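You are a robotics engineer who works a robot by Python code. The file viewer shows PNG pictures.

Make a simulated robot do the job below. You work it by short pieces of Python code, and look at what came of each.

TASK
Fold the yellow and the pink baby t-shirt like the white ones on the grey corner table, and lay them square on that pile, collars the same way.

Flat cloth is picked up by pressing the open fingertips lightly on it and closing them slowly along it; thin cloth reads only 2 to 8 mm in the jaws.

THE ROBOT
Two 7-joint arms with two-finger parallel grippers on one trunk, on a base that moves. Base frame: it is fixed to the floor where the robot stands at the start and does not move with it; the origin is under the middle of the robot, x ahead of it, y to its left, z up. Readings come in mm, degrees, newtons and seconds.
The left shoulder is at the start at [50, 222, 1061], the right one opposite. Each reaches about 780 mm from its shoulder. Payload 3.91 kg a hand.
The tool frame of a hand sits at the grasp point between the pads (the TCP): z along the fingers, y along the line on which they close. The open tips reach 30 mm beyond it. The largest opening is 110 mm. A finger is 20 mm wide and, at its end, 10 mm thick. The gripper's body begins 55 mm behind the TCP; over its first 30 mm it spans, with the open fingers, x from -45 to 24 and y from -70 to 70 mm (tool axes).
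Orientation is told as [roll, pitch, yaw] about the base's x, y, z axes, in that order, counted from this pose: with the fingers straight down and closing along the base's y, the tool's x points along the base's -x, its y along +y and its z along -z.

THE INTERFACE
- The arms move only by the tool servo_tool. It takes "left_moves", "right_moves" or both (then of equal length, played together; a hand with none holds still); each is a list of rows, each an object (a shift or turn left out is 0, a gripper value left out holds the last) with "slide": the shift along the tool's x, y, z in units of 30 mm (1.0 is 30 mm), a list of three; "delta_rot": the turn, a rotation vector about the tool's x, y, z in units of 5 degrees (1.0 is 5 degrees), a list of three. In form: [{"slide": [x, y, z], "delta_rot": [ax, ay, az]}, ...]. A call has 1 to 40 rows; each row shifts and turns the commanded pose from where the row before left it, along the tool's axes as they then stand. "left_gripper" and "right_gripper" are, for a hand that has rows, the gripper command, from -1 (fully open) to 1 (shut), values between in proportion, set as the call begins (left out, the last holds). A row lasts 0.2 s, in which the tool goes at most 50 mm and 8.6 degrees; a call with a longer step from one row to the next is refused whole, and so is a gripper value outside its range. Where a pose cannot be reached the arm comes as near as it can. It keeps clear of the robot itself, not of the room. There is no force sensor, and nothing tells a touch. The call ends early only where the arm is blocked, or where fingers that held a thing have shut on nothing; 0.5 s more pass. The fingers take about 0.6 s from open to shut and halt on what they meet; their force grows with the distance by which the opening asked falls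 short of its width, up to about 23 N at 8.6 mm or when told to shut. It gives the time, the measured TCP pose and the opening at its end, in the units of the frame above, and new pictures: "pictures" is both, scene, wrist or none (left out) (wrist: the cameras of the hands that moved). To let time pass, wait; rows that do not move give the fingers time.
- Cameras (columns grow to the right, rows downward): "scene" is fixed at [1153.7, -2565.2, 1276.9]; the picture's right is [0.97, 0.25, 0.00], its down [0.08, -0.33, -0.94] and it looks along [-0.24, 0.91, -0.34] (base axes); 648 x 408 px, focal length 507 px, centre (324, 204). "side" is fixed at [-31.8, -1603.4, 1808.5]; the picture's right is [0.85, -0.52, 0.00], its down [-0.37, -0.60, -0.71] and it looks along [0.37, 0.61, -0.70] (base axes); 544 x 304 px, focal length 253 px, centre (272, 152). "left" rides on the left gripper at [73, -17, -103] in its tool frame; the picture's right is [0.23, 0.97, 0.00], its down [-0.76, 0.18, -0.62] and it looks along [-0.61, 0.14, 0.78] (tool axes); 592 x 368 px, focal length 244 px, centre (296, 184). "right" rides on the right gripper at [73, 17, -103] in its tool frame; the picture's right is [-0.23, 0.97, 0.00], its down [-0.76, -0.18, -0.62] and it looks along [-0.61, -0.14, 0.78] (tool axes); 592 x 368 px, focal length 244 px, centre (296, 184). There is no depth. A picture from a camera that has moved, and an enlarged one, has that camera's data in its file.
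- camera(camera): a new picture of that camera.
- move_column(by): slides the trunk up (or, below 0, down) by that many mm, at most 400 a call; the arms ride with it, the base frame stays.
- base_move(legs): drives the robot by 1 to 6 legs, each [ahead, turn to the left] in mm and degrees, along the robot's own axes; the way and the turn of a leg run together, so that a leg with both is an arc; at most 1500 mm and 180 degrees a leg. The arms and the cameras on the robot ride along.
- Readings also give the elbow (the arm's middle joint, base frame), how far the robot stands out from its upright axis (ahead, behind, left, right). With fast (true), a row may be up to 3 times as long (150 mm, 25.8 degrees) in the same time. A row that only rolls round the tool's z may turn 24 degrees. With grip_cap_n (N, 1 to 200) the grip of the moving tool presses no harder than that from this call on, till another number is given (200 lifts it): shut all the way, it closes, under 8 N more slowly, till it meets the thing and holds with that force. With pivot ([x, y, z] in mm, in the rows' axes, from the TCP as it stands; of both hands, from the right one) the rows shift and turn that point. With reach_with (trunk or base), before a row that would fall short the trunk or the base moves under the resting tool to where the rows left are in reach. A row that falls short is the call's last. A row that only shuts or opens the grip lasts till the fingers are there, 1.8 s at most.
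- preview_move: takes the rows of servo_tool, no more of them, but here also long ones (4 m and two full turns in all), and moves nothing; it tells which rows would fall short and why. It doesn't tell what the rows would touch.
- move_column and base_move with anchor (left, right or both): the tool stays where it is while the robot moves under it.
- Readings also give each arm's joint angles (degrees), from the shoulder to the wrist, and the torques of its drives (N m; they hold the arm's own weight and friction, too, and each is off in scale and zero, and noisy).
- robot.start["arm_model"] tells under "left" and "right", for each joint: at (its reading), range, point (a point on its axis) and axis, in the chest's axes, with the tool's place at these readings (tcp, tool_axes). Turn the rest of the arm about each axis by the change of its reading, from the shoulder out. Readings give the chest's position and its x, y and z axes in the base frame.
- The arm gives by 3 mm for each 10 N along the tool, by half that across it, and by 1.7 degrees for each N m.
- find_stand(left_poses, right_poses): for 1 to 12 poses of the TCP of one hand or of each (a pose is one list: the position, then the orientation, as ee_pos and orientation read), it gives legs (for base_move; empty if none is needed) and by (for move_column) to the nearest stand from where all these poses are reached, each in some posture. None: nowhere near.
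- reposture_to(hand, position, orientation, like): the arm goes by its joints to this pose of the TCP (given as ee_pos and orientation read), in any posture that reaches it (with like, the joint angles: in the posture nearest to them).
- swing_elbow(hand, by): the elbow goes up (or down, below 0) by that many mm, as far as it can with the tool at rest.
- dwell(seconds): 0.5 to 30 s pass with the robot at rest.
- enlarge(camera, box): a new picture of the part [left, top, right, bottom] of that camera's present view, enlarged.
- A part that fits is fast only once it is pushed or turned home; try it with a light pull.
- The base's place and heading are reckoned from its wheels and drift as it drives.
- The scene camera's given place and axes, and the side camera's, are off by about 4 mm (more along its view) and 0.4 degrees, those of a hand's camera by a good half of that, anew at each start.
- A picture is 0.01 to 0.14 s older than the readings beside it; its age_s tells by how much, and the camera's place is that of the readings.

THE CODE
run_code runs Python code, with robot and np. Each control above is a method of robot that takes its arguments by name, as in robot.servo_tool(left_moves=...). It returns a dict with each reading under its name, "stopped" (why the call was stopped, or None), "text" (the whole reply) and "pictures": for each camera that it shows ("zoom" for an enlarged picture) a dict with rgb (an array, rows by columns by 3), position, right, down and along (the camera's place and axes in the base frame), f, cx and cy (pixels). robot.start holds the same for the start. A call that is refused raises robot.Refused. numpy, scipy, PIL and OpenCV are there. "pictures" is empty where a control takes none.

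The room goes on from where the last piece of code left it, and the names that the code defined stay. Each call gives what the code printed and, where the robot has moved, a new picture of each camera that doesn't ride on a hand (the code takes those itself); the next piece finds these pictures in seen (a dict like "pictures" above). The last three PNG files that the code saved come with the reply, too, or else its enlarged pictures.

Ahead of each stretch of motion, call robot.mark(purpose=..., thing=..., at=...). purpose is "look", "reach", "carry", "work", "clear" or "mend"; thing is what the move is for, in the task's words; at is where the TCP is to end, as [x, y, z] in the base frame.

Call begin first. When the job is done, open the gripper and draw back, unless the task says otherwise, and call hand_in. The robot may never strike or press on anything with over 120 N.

Request:
begin()

```text
The code runs in /workdir/runs/start0.
clock: 0.0
left_ee_pos: [489.0, 234.6, 1182.8]
left_orientation: [0.0, -0.1, 0.0]
left_width: 109.9
left_joint angles: [142.9, 22.2, -131.5, 54.9, 137.1, -106.3, 21.4]
left_joint torques: [9.98, -1.82, 2.97, -3.22, 0.17, -0.15, 0.08]
left_elbow: [230.0, 321.0, 1278.0]
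right_ee_pos: [374.2, -149.8, 1048.1]
right_orientation: [0.1, 0.1, -0.2]
right_width: 109.9
right_joint angles: [123.8, 41.6, -96.5, 108.0, -60.9, 97.5, -112.9]
right_joint torques: [10.39, -1.87, 5.56, -2.35, -0.01, -0.02, -0.13]
right_elbow: [247.0, -405.0, 1191.0]
trunk travel left (down, up): [-303.0, 179.0]
robot x, y, heading: [1.1, 2.0, 0.1]
stands out: [530.0, 290.0, 390.0, 470.0]
chest position: [-0.0, -0.0, 1061.5]
chest axes: [[1.0, 0.0, 0.0], [0.0, 1.0, 0.0], [0.0, 0.0, 1.0]]
at 0 s; pictures: scene, side
```

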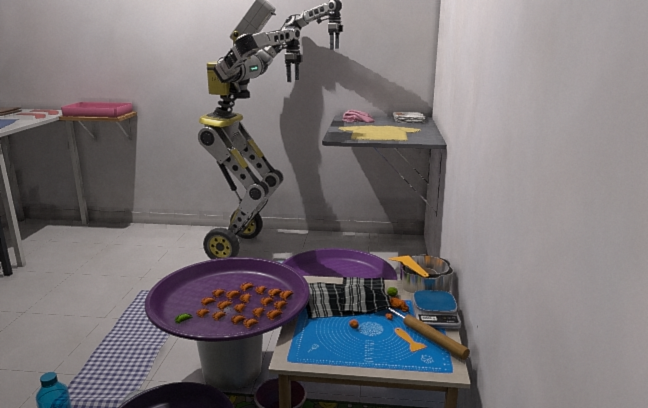

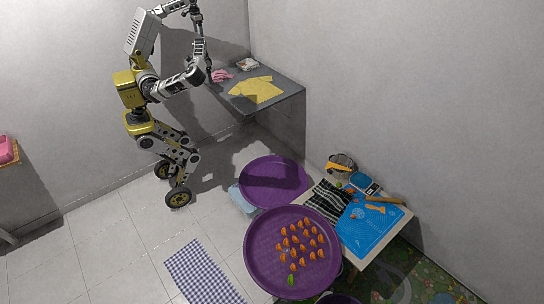

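```python
from PIL import Image
import json
def save(p,name,scale=1):
    im=Image.fromarray(p['rgb'])
    if scale!=1: im=im.resize((int(im.width*scale),int(im.height*scale)),Image.LANCZOS)
    im.save(name)
print(robot.start.keys())
print(robot.start['arm_model'])
z1=robot.enlarge(camera='scene',box=[315,85,455,175])['pictures']['zoom']
z2=robot.enlarge(camera='side',box=[195,45,315,125])['pictures']['zoom']
l0=robot.camera(camera='left')['pictures']['left']
r0=robot.camera(camera='right')['pictures']['right']
for p in (z1,z2,l0,r0): print({k:(v if k!='rgb' else v.shape) for k,v in p.items()})
save(z1,'z1.png');save(z2,'z2.png');save(l0,'l0.png',2);save(r0,'r0.png',2)
```

```text
dict_keys(['stopped', 'text', 'clock', 'left_ee_pos', 'left_orientation', 'left_width', 'left_joint angles', 'left_joint torques', 'left_elbow', 'right_ee_pos', 'right_orientation', 'right_width', 'right_joint angles', 'right_joint torques', 'right_elbow', 'trunk travel left (down, up)', 'robot x, y, heading', 'stands out', 'chest position', 'chest axes', 'pictures', 'arm_model'])
{'left': {'at': [142.87, 22.23, -131.53, 54.92, 137.15, -106.29, 21.35], 'range': [[-66.0, 170.0], [-23.0, 147.0], [-147.0, 147.0], [2.0, 144.0], [-164.0, 164.0], [-115.0, 115.0], [-172.0, 172.0]], 'point': [[50.0, 157.8, 0.0], [50.0, 222.2, 0.0], [99.9, 256.0, 65.9], [230.3, 321.0, 216.2], [313.7, 302.9, 256.2], [488.7, 234.5, 311.3], [488.8, 234.5, 256.3]], 'axis': [[0.0, -1.0, 0.0], [-0.7973, 0.0, 0.6036], [-0.5587, -0.3784, -0.738], [0.4455, 0.6137, -0.6519], [-0.8936, 0.3496, -0.2815], [-0.3641, -0.9314, -0.001], [-0.0013, -0.0006, 1.0]], 'slides': [False, False, False, False, False, False, False], 'tcp': [489.0, 234.6, 121.3], 'tool_axes': [[-1.0, 0.0, -0.0013], [0.0, 1.0, 0.0006], [0.0013, 0.0006, -1.0]]}, 'right':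 {'at': [123.8, 41.56, -96.47, 108.05, -60.9, 97.49, -112.85], 'range': [[-66.0, 170.0], [-23.0, 147.0], [-147.0, 147.0], [2.0, 144.0], [-164.0, 164.0], [-115.0, 115.0], [-172.0, 172.0]], 'point': [[50.0, -157.8, 0.0], [50.0, -222.2, 0.0], [105.5, -281.5, 37.2], [247.2, -404.8, 129.3], [298.6, -328.7, 151.0], [374.5, -150.0, 176.6], [374.4, -150.0, 121.6]], 'axis': [[0.0, -1.0, 0.0], [0.5563, 0.0, -0.831], [0.6218, -0.6634, 0.4163], [-0.4907, 0.0843, 0.8673], [0.3878, 0.9124, 0.1307], [-0.9204, 0.3909, 0.002], [-0.0017, 0.0011, -1.0]], 'slides': [False, False, False, False, False, False, False], 'tcp': [374.2, -149.8, -13.4], 'tool_axes': [[-1.0, 0.0028, 0.0017], [0.0028, 1.0, 0.0011], [-0.0017, 0.0011, -1.0]]}}
{'position': array([ 1153.7, -2565.2,  1276.9]), 'right': array([0.9682, 0.25  , 0.    ]), 'down': array([ 0.0844, -0.3267, -0.9414]), 'along': array([-0.2354,  0.9115, -0.3374]), 'f': 2300.0, 'cx': 47.5, 'cy': 539.5, 'age_s': 0.076, 'rgb': (408, 648, 3)}
{'position': array([  -31.8, -1603.4,  1808.5]), 'right': array([ 0.8535, -0.5212,  0.    ]), 'down': array([-0.3651, -0.5978, -0.7137]), 'along': array([ 0.3719,  0.6091, -0.7005]), 'f': 961.7, 'cx': 336.6, 'cy': 406.6, 'age_s': 0.101, 'rgb': (304, 544, 3)}
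{'position': array([ 417.2,  216.6, 1285.5]), 'right': array([-0.2287,  0.9735,  0.0011]), 'down': array([0.7602, 0.178 , 0.6248]), 'along': array([ 0.6081,  0.1437, -0.7808]), 'f': 243.5, 'cx': 296.0, 'cy': 184.0, 'age_s': 0.048, 'rgb': (368, 592, 3)}
{'position': array([ 301.8, -134. , 1151.2]), 'right': array([0.2283, 0.9736, 0.0015]), 'down': array([ 0.7621, -0.1797,  0.622 ]), 'along': array([ 0.6059, -0.1409, -0.7829]), 'f': 243.5, 'cx': 296.0, 'cy': 184.0, 'age_s': 0.018, 'rgb': (368, 592, 3)}
at 0 s; pictures: z2.png, l0.png, r0.png
```

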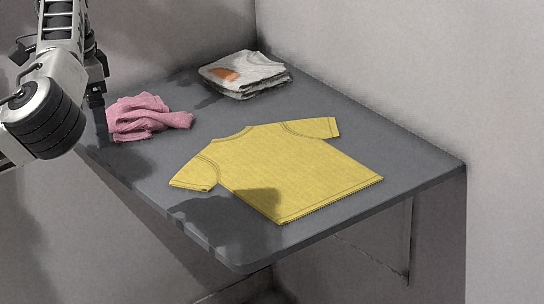

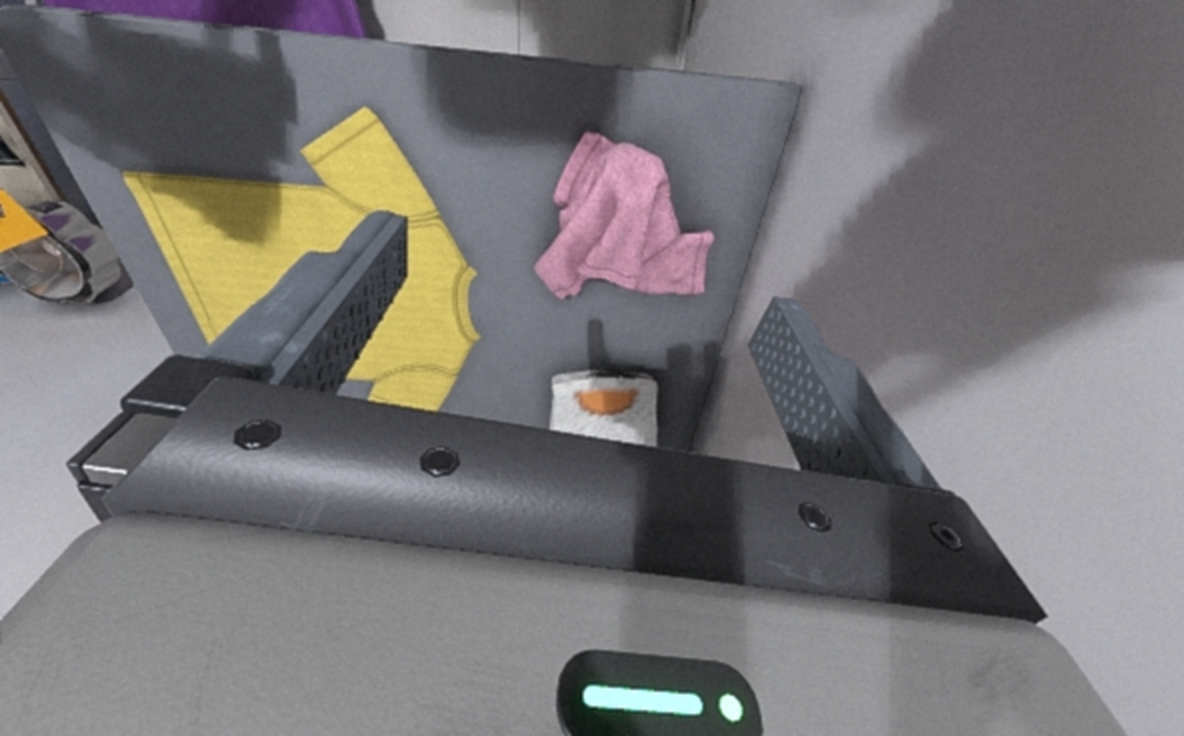

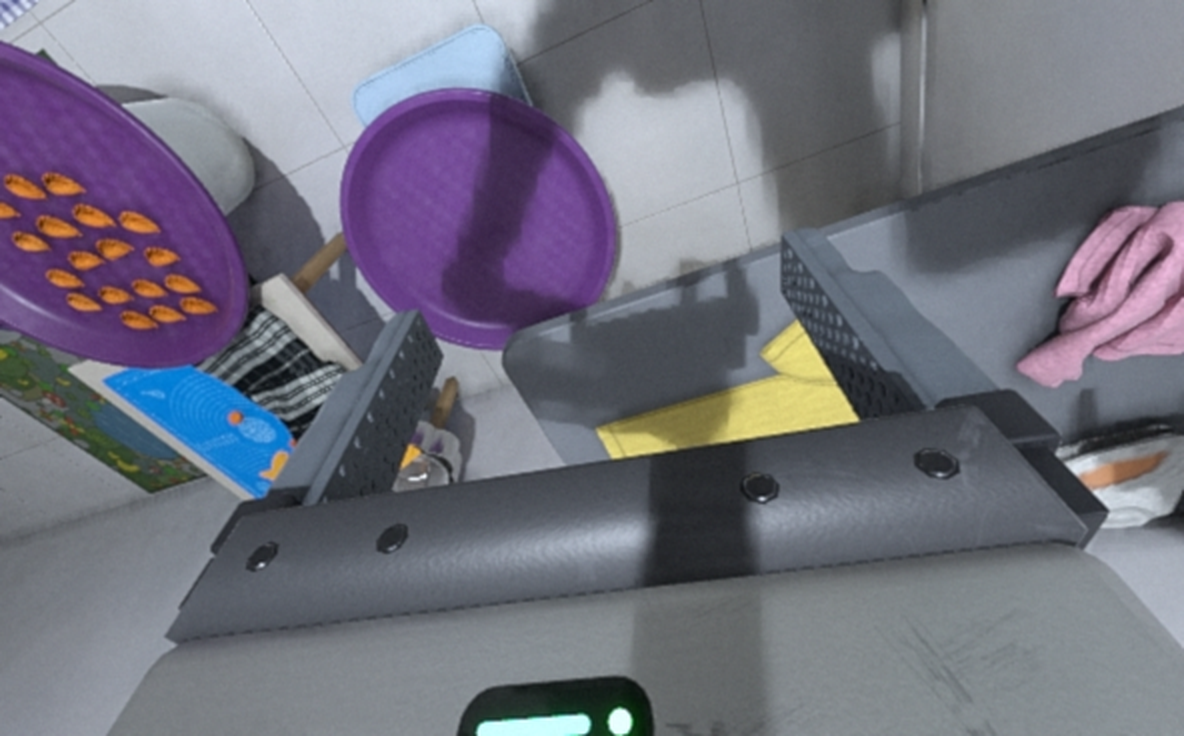

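```python
a=robot.enlarge(camera='scene',box=[380,100,440,138])['pictures']['zoom']
b=robot.enlarge(camera='side',box=[230,54,266,74])['pictures']['zoom']
c=robot.enlarge(camera='left',box=[240,160,360,235])['pictures']['zoom']
save(a,'a.png',2);save(b,'b.png',2);save(c,'c.png',2)
```

```text
at 0 s; pictures: a.png, b.png, c.png
```

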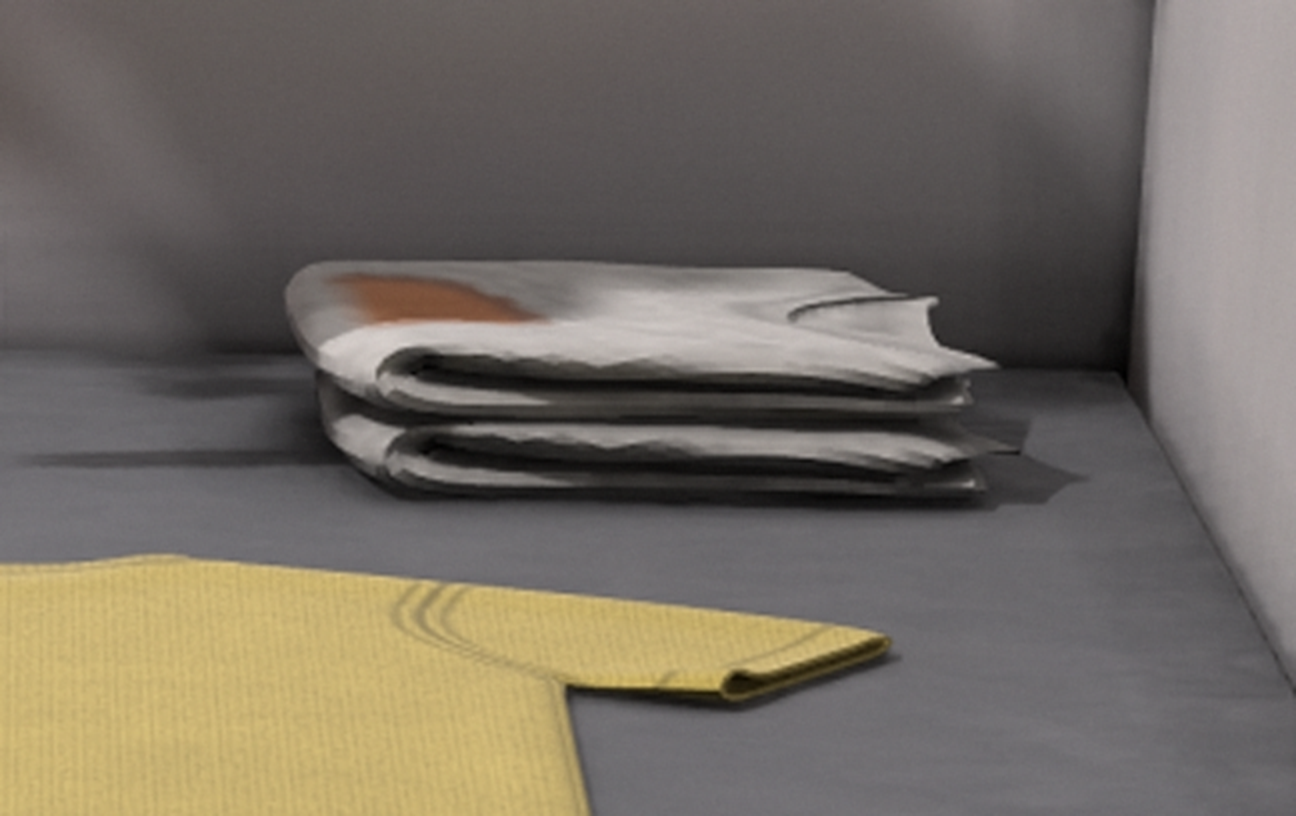

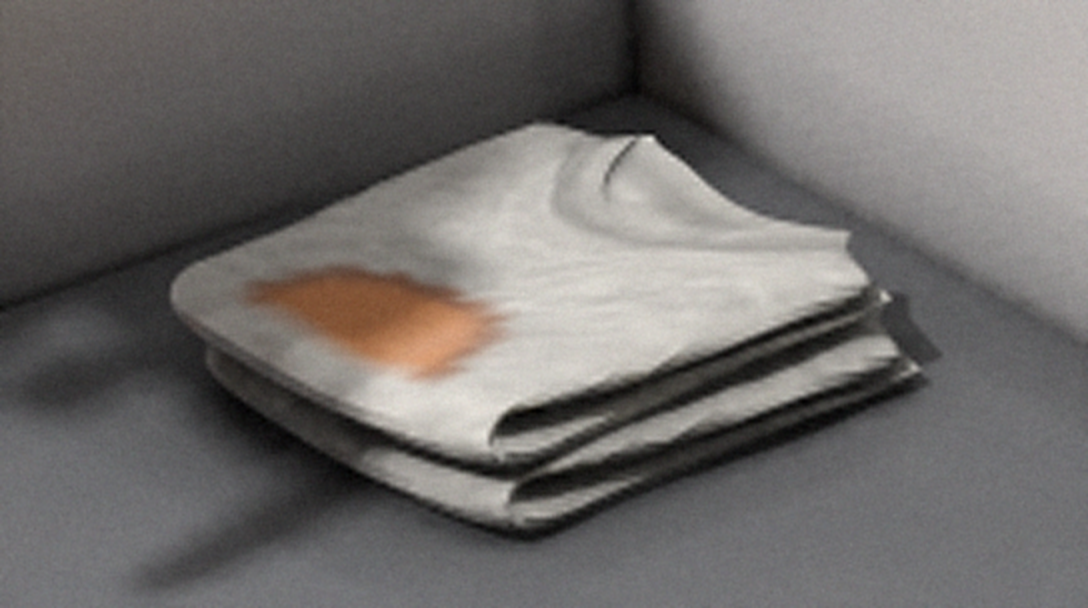

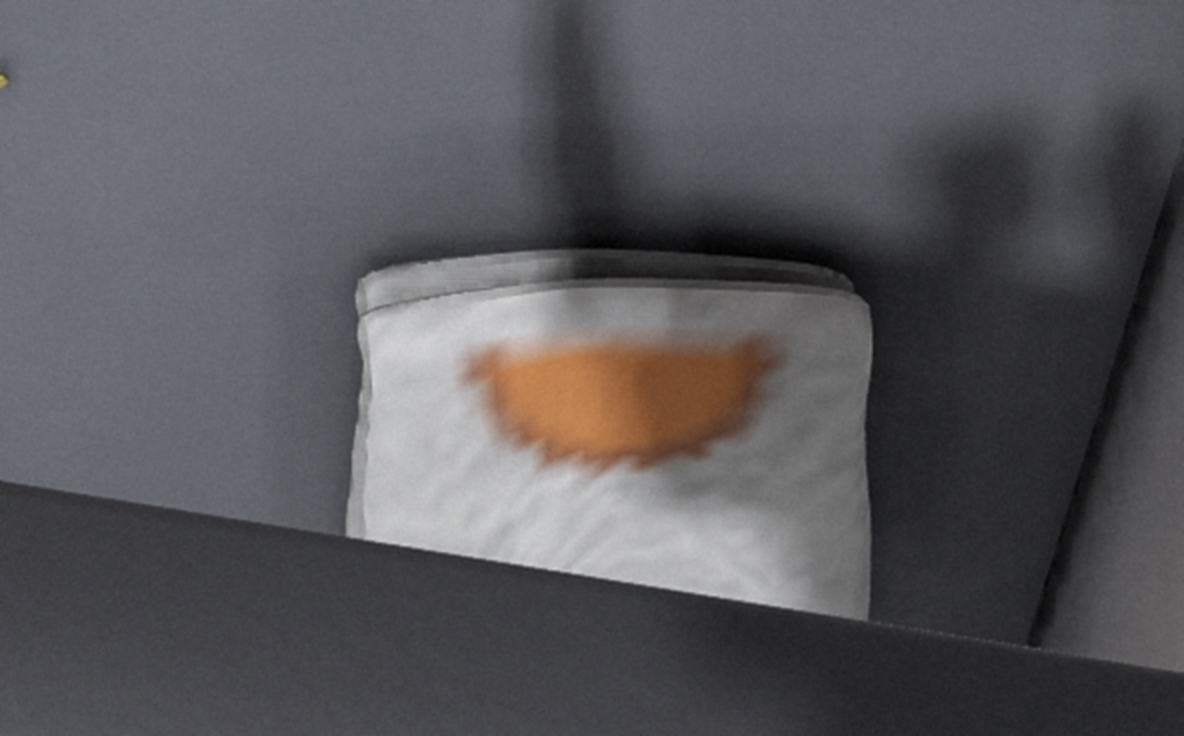

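View /workdir/runs/start0/z1.png

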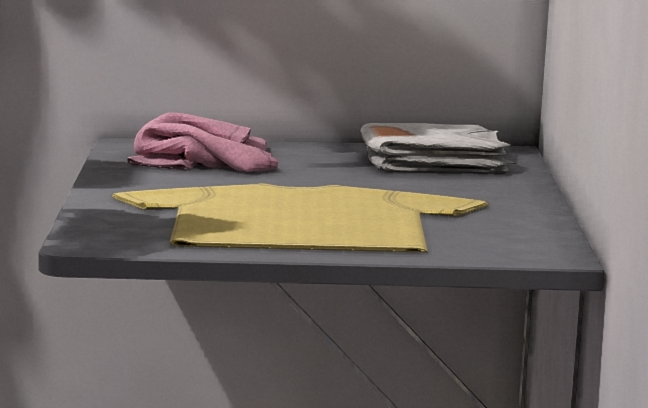

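```python
import cv2
def ray(p,u,v):
    d=np.array(p['along'])+np.array(p['right'])*(u-p['cx'])/p['f']+np.array(p['down'])*(v-p['cy'])/p['f']
    return np.array(p['position'],float),d/np.linalg.norm(d)
def onz(p,u,v,z):
    o,d=ray(p,u,v); return o+d*(z-o[2])/d[2]
def tri(*obs):
    A=np.zeros((3,3));b=np.zeros(3)
    rs=[ray(*o) for o in obs]
    for o,d in rs:
        M=np.eye(3)-np.outer(d,d);A+=M;b+=M@o
    X=np.linalg.solve(A,b)
    return X.round(1),[round(float(np.linalg.norm(np.cross(X-o,d))),1) for o,d in rs]
def proj(p,X):
    d=np.array(X,float)-p['position'];z=d@p['along']
    return np.stack([p['cx']+p['f']*(d@p['right'])/z,p['cy']+p['f']*(d@p['down'])/z],-1)
# near hem corner, near sleeve tips
print('hem near',tri((z1,171,243),(z2,279,224),(l0,124/2,172/2),(r0,598/2,430/2)))
print('hem far',tri((z1,427,251),(z2,383,179)))
print('sleeve near top',tri((z1,111,195),(z2,169,184),(l0,366/2,107/2)))
print('sleeve near bot',tri((z1,144,208),(z2,208,191),(l0,301/2,152/2),(r0,761/2,354/2)))
print('sleeve far top',tri((z1,487,203),(z2,333,117)))
print('sleeve far bot',tri((z1,455,215),(z2,339,135)))
print('table corner far right',tri((z1,604,270),(z2,466,165)))
print('table corner near left',tri((z1,98,138),(l0,802/2,85/2)))
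```

```text
hem near (array([ 684.8, -218.4,  762.3]), [9.7, 6.8, 4.0, 5.1])
hem far (array([ 949.8, -174.1,  754.8]), [6.5, 6.5])
sleeve near top (array([563.7,  27. , 758.2]), [7.9, 8.8, 1.8])
sleeve near bot (array([620. , -38.2, 760.5]), [10.9, 6.8, 1.7, 4.8])
sleeve far top (array([992.7,  95.6, 757.1]), [8.9, 8.9])
sleeve far bot (array([962.8,  21.2, 756.4]), [8.8, 8.8])
table corner far right (array([1130.9, -215.8,  753.6]), [5.5, 5.5])
table corner near left (array([449.1, 434.4, 744. ]), [0.2, 0.2])
at 0 s; pictures: none, as the robot has not moved
```

```python
print('hem near',tri((l0,124/2,172/2),(r0,598/2,430/2)))
print('sleeve near bot',tri((l0,301/2,152/2),(r0,761/2,354/2)))
def topdown(p,z,x0=400,x1=1200,y0=-350,y1=500,s=1.2,grid=50):
    # picture: up = +x, left = +y
    W=int((y1-y0)*s);H=int((x1-x0)*s)
    ys=y1-(np.arange(W)+.5)/s; xs=x1-(np.arange(H)+.5)/s
    X,Y=np.meshgrid(xs,ys,indexing='ij')
    P=np.stack([X,Y,np.full_like(X,z)],-1)
    uv=proj(p,P).astype(np.float32)-0.5
    front=((P-p['position'])@p['along'])>0
    im=cv2.remap(p['rgb'],uv[...,0],uv[...,1],cv2.INTER_CUBIC)
    im[~front]=0
    im=im.copy()
    if grid:
        ov=im.copy()
        for x in range(int(np.ceil(x0/grid))*grid,int(x1)+1,grid):
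            r=int((x1-x)*s);cv2.line(ov,(0,r),(W,r),(0,255,255),1)
        for y in range(int(np.ceil(y0/grid))*grid,int(y1)+1,grid):
            c=int((y1-y)*s);cv2.line(ov,(c,0),(c,H),(0,255,255),1)
        im=cv2.addWeighted(im,.8,ov,.2,0)
        for x in range(int(np.ceil(x0/grid))*grid,int(x1)+1,grid):
            cv2.putText(im,str(x),(2,int((x1-x)*s)+4),0,.4,(255,255,255),1)
        for y in range(int(np.ceil(y0/grid))*grid,int(y1)+1,grid):
            cv2.putText(im,str(y),(int((y1-y)*s)-12,12),0,.4,(255,255,255),1)
    return im
Image.fromarray(topdown(l0,755)).save('t1.png')
Image.fromarray(topdown(z2,755)).save('t2.png')
Image.fromarray(topdown(r0,755)).save('t3.png')
```

```text
hem near (array([ 678.3, -214.2,  772.9]), [2.4, 2.4])
sleeve near bot (array([617.6, -36.9, 768.3]), [1.3, 1.3])
at 0 s; pictures: t1.png, t2.png, t3.png
```

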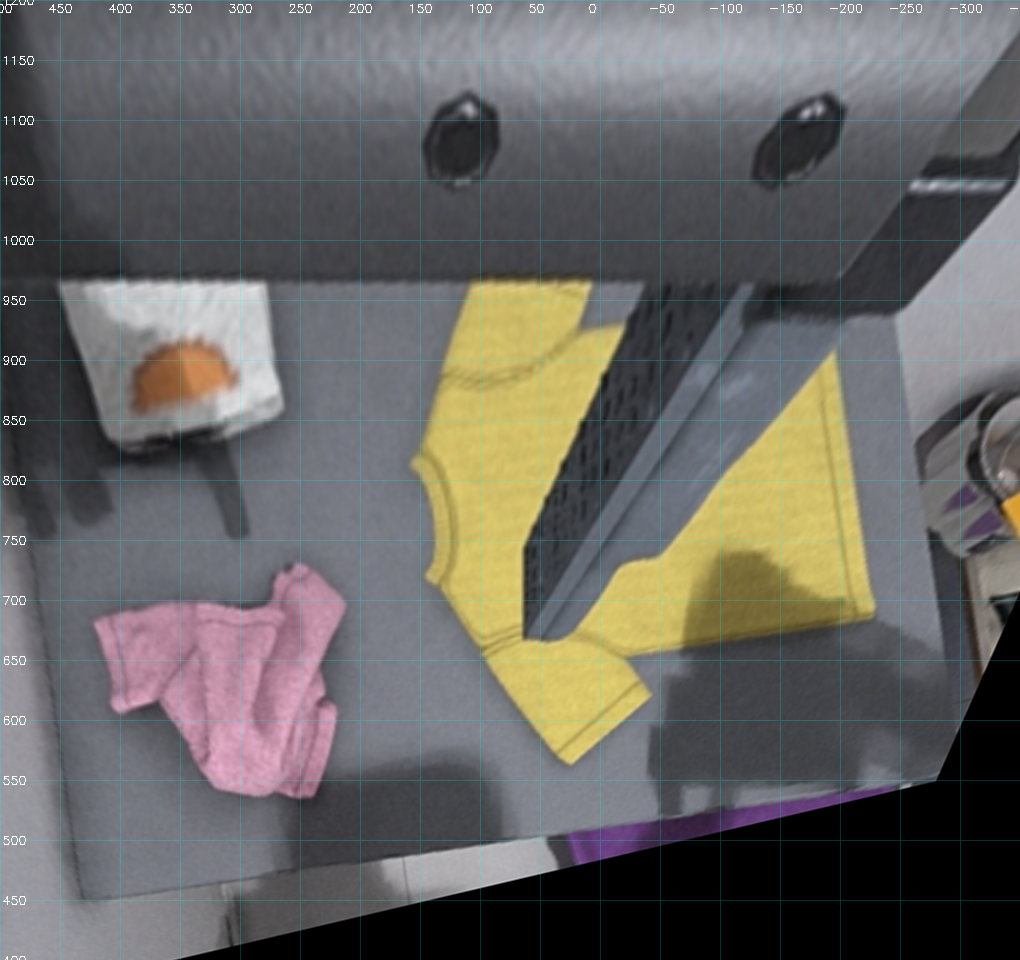

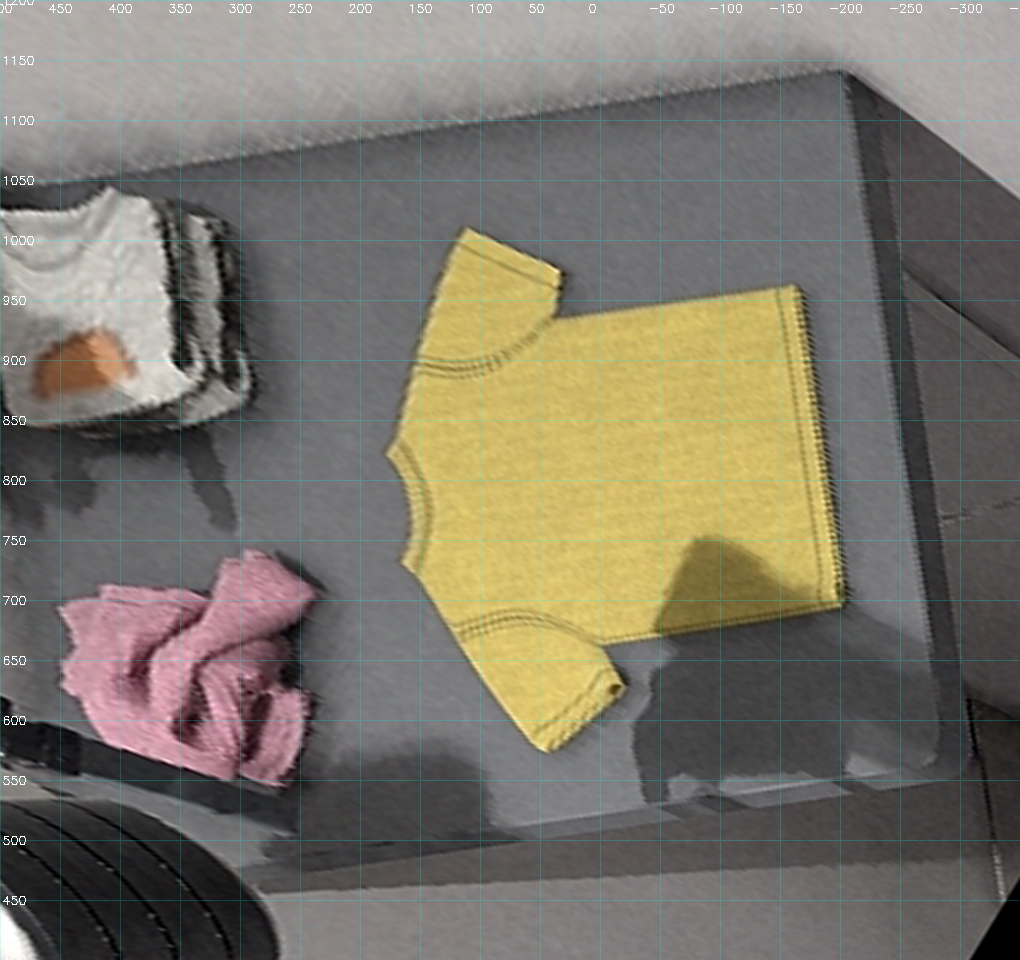

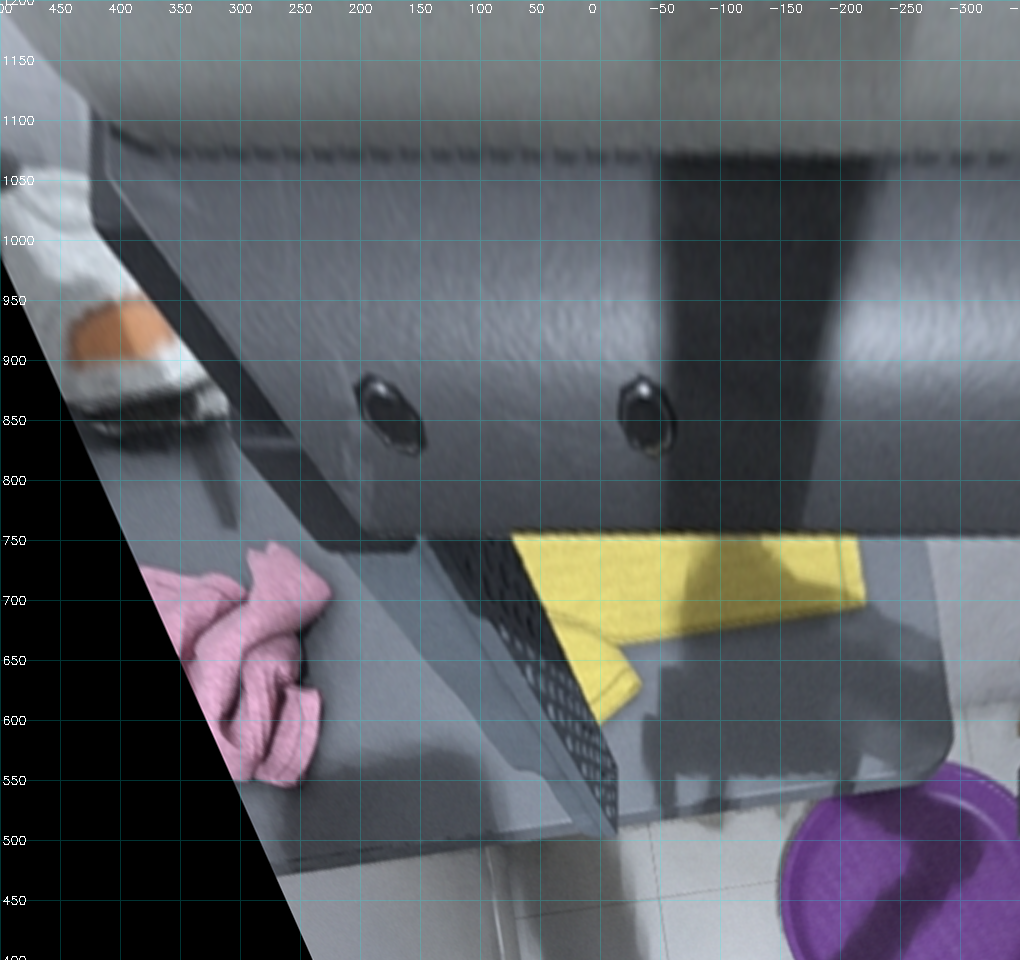

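```python
a=robot.enlarge(camera='scene',box=[170,0,470,300])['pictures']['zoom']
b=robot.enlarge(camera='side',box=[100,60,330,230])['pictures']['zoom']
save(a,'a.png',2.5);save(b,'b.png',3)
S0=robot.start['pictures']['scene'];D0=robot.start['pictures']['side']
for u,v in [(20,222),(200,226),(420,232)]: print('wall foot',onz(S0,u,v,0).round())
for u,v in [(20,247),(100,195),(220,130)]: print('wall foot side',onz(D0,u,v,0).round())
r=robot.preview_move(left_moves=[{'slide':[-3,0,5],'delta_rot':[0,0,0]}])
print(r)
```

```text
wall foot [-1645.    18.     0.]
wall foot [-428.  258.    0.]
wall foot [998. 520.   0.]
wall foot side [-1180.    84.     0.]
wall foot side [-626.  293.   -0.]
wall foot side [615. 572.   0.]
{'stopped': None, 'text': 'every row is in reach', 'every row is in reach': '', 'pictures': {}}
at 0 s; pictures: scene, side, a.png, b.png
```

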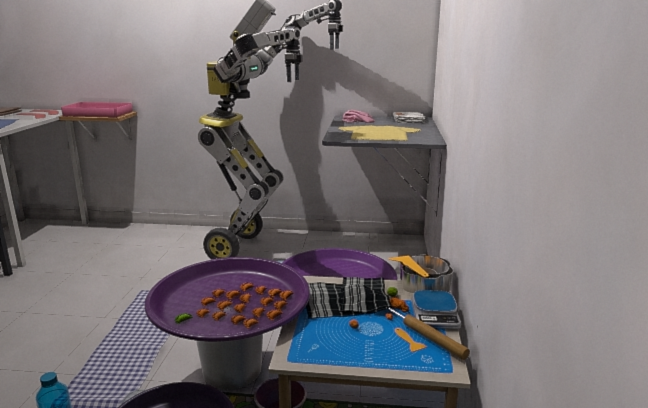

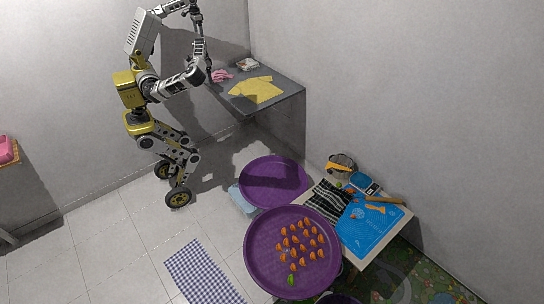

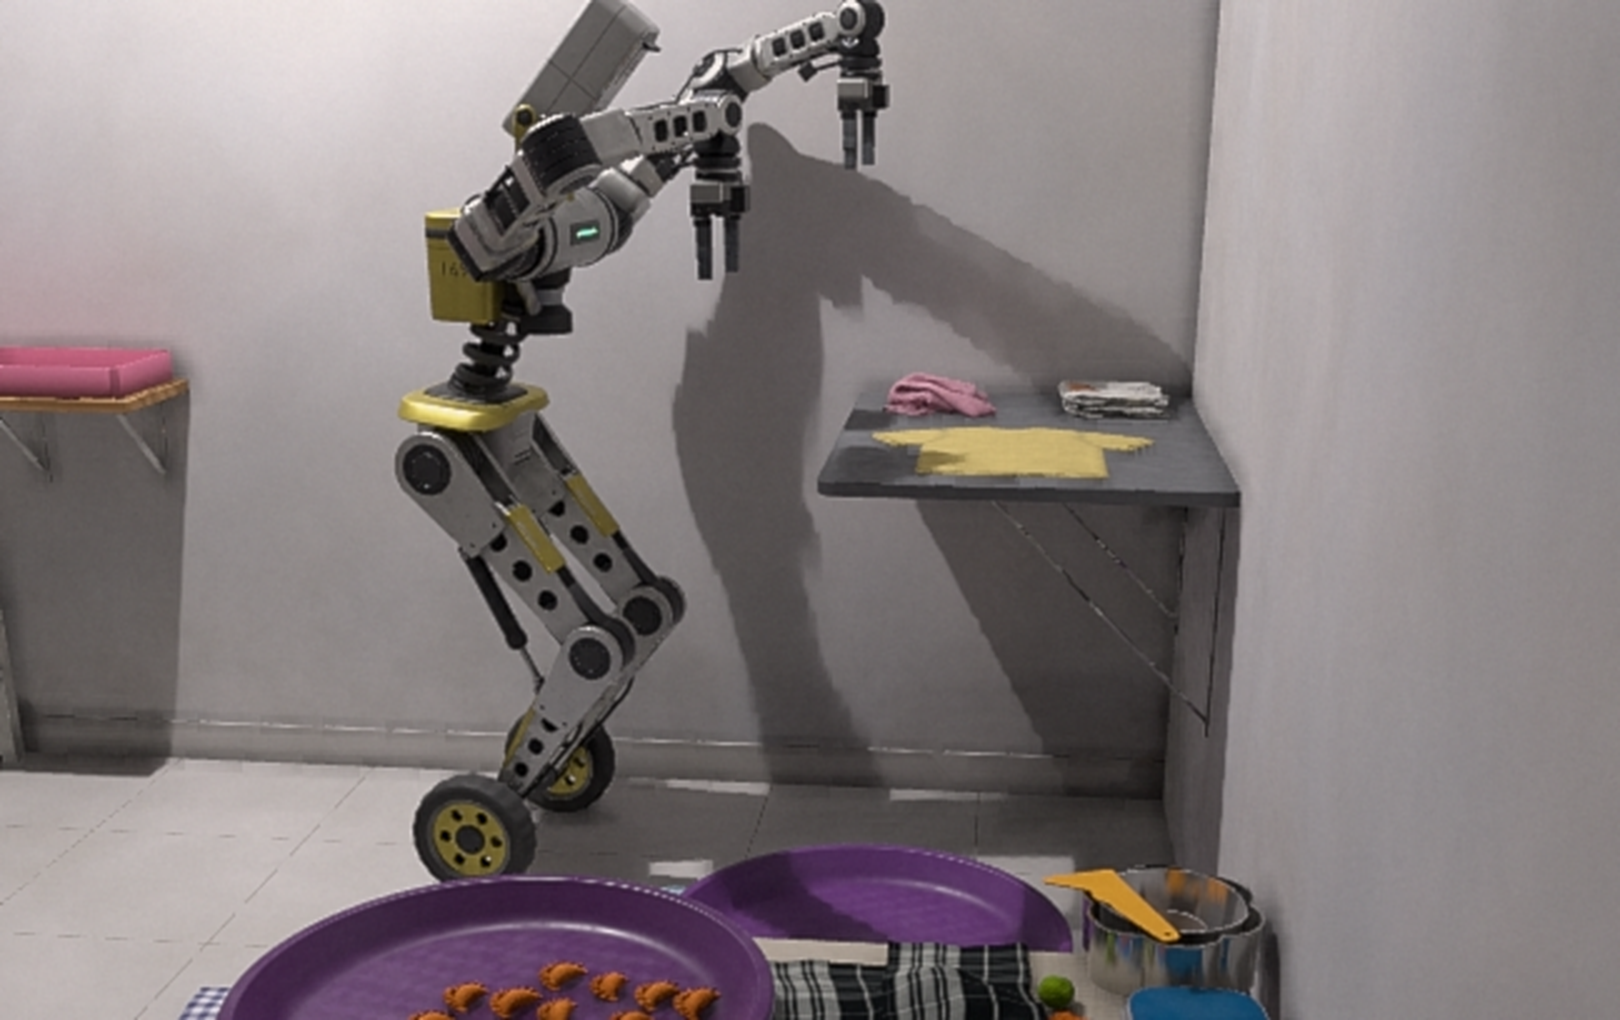

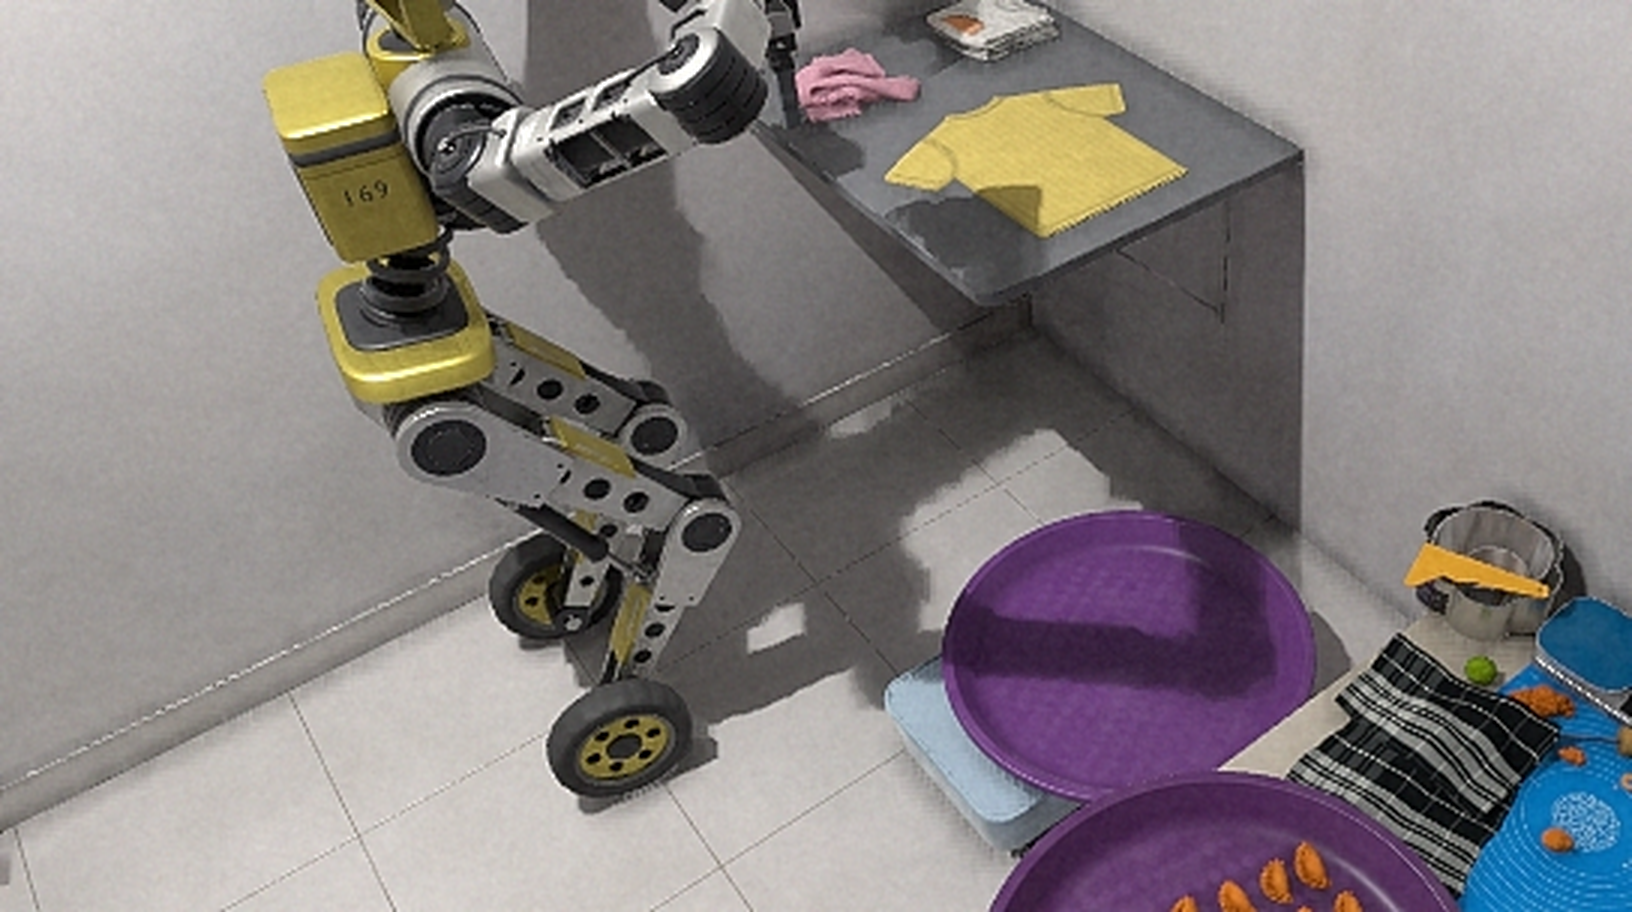

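```python
ZL1=robot.enlarge(camera='left',box=[40,30,260,167])['pictures']['zoom']
ZL2=robot.enlarge(camera='left',box=[230,30,430,154])['pictures']['zoom']
ZR1=robot.enlarge(camera='right',box=[240,110,440,234])['pictures']['zoom']
ZR2=robot.enlarge(camera='right',box=[440,90,592,270])['pictures']['zoom']
ZL3=c
save(ZL2,'a.png',2);save(ZR1,'b.png',2);save(ZR2,'c.png',3)
save(ZL1,'d.png',2)
```

```text
at 0 s; pictures: b.png, c.png, d.png
```

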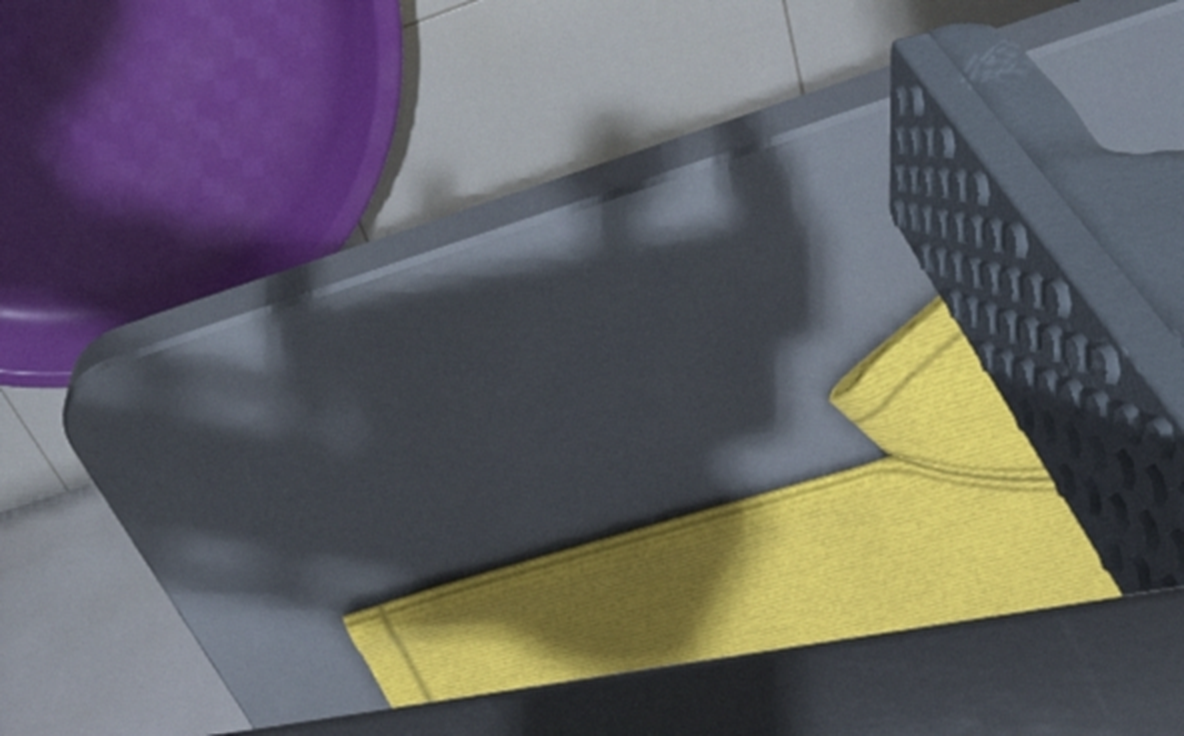

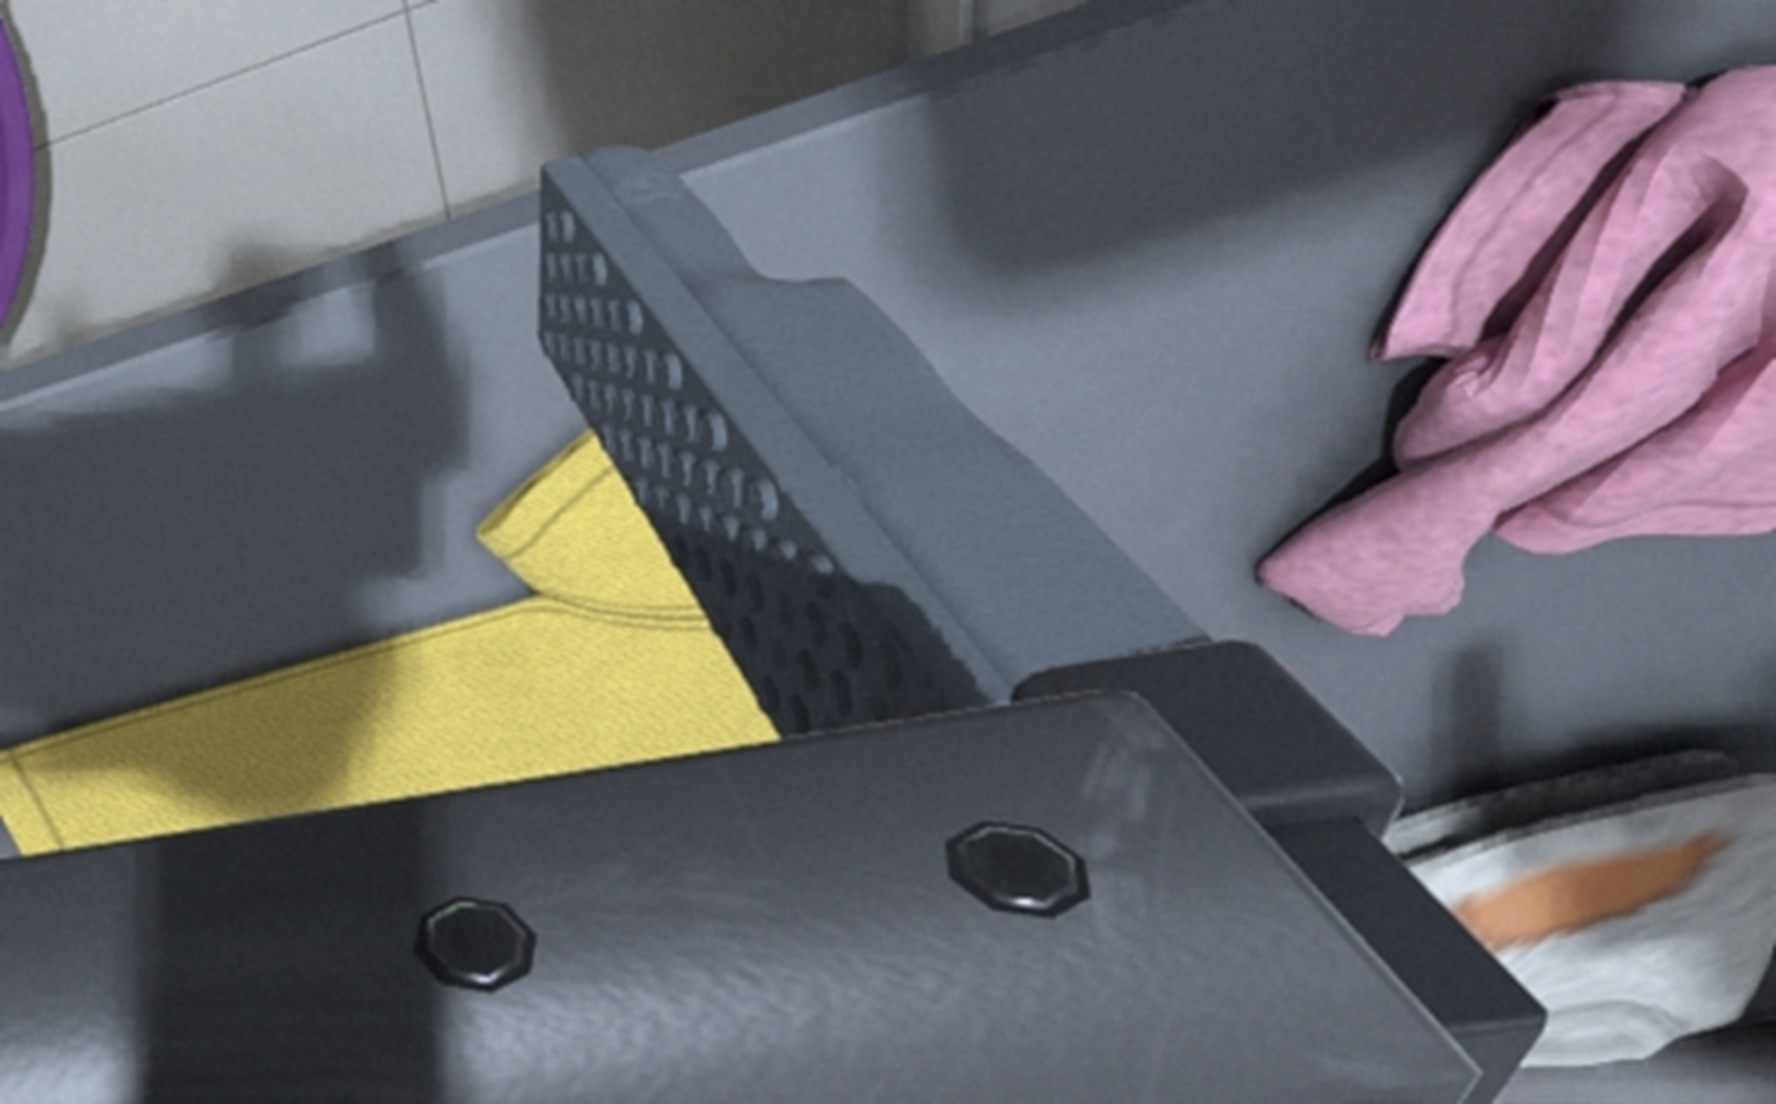

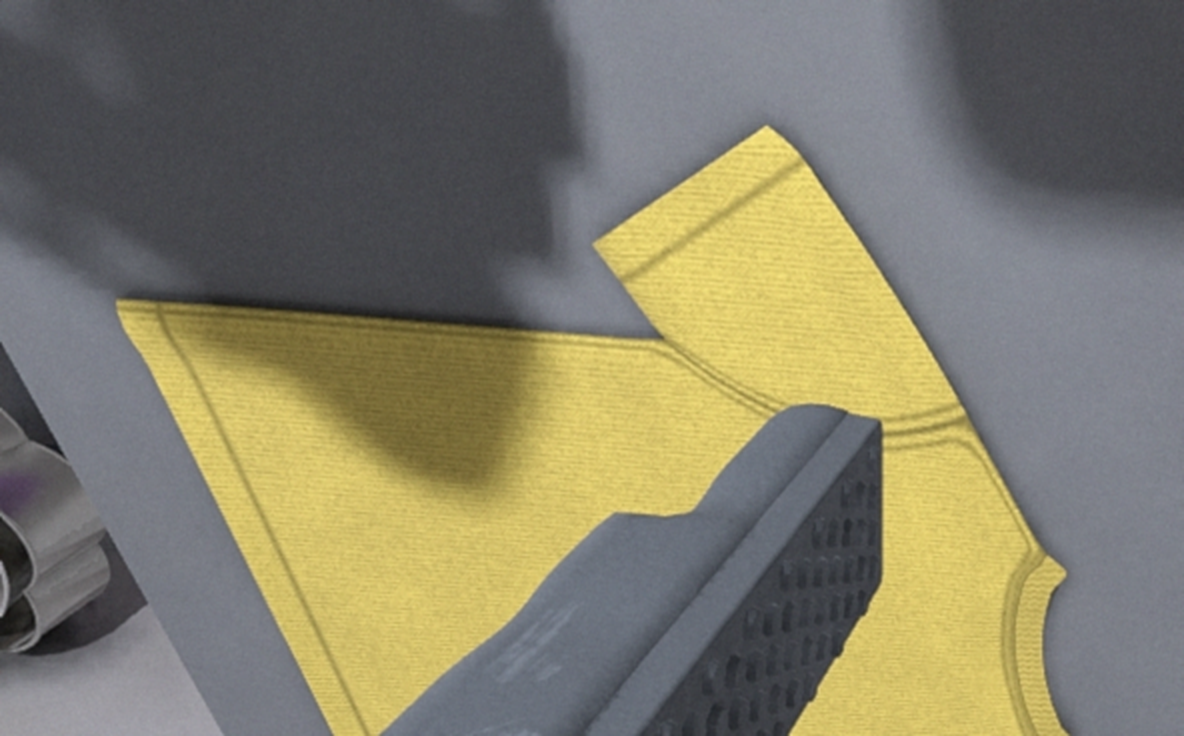

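View /workdir/runs/start0/a.png

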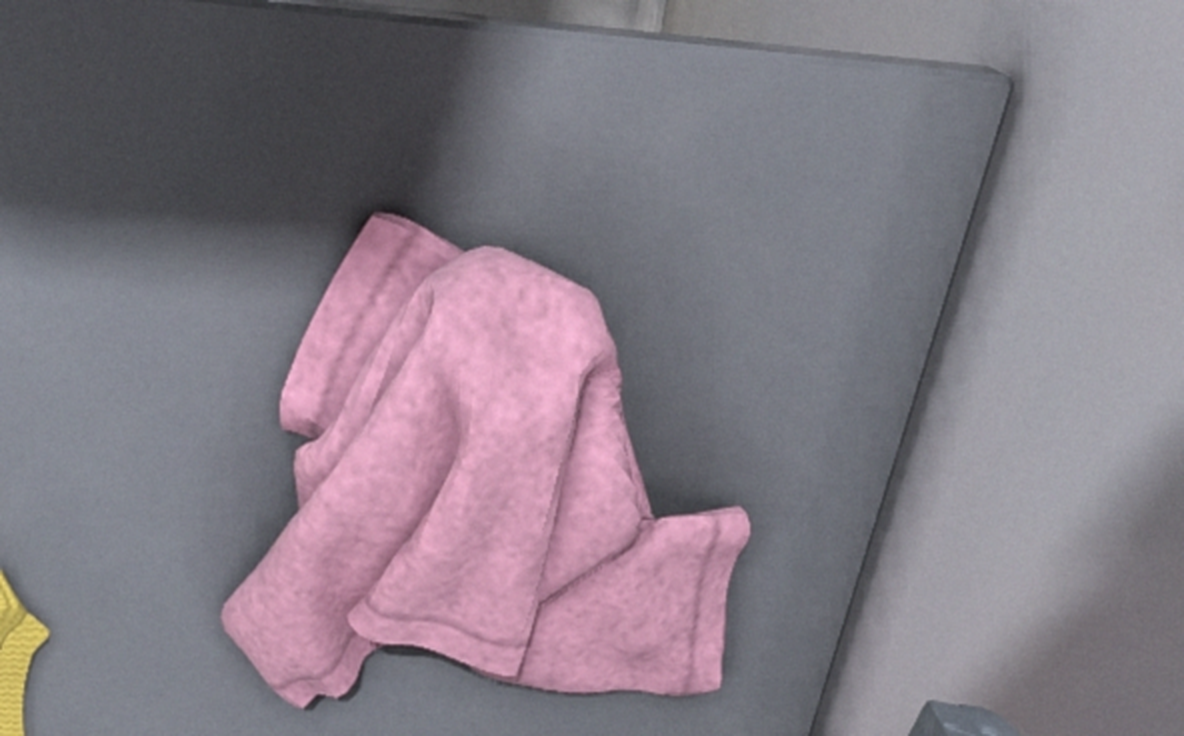

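```python
ZS1=robot.enlarge(camera='scene',box=[318,100,428,160])['pictures']['zoom']
ZD1=robot.enlarge(camera='side',box=[212,54,312,114])['pictures']['zoom']
save(ZS1,'a.png',2.5);save(ZD1,'b.png',3)
for pl,pr in [((117,300),(343,617)),((593,244),(831,398)),((665,339),(886,455)),((160,305),(381,607))]:
    print(tri((ZL1,pl[0]/2,pl[1]/2),(ZR1,pr[0]/2,pr[1]/2)))
print(tri((ZL2,222/2,615/2),(ZR2,1257/3,575/3)))
print(tri((ZL2,282/2,428/2),(ZR2,1378/3,358/3)))
```

```text
(array([ 679.1, -217. ,  769.5]), [1.6, 1.6])
(array([616.5, -37.2, 769.2]), [1.7, 1.7])
(array([650.1, -17.6, 763.6]), [2.3, 2.3])
(array([ 677.8, -202.2,  768.9]), [1.7, 1.7])
(array([691.9, 211.3, 768. ]), [2.8, 2.8])
(array([611.8, 221.3, 768.5]), [1.7, 1.7])
at 0 s; pictures: a.png, b.png
```

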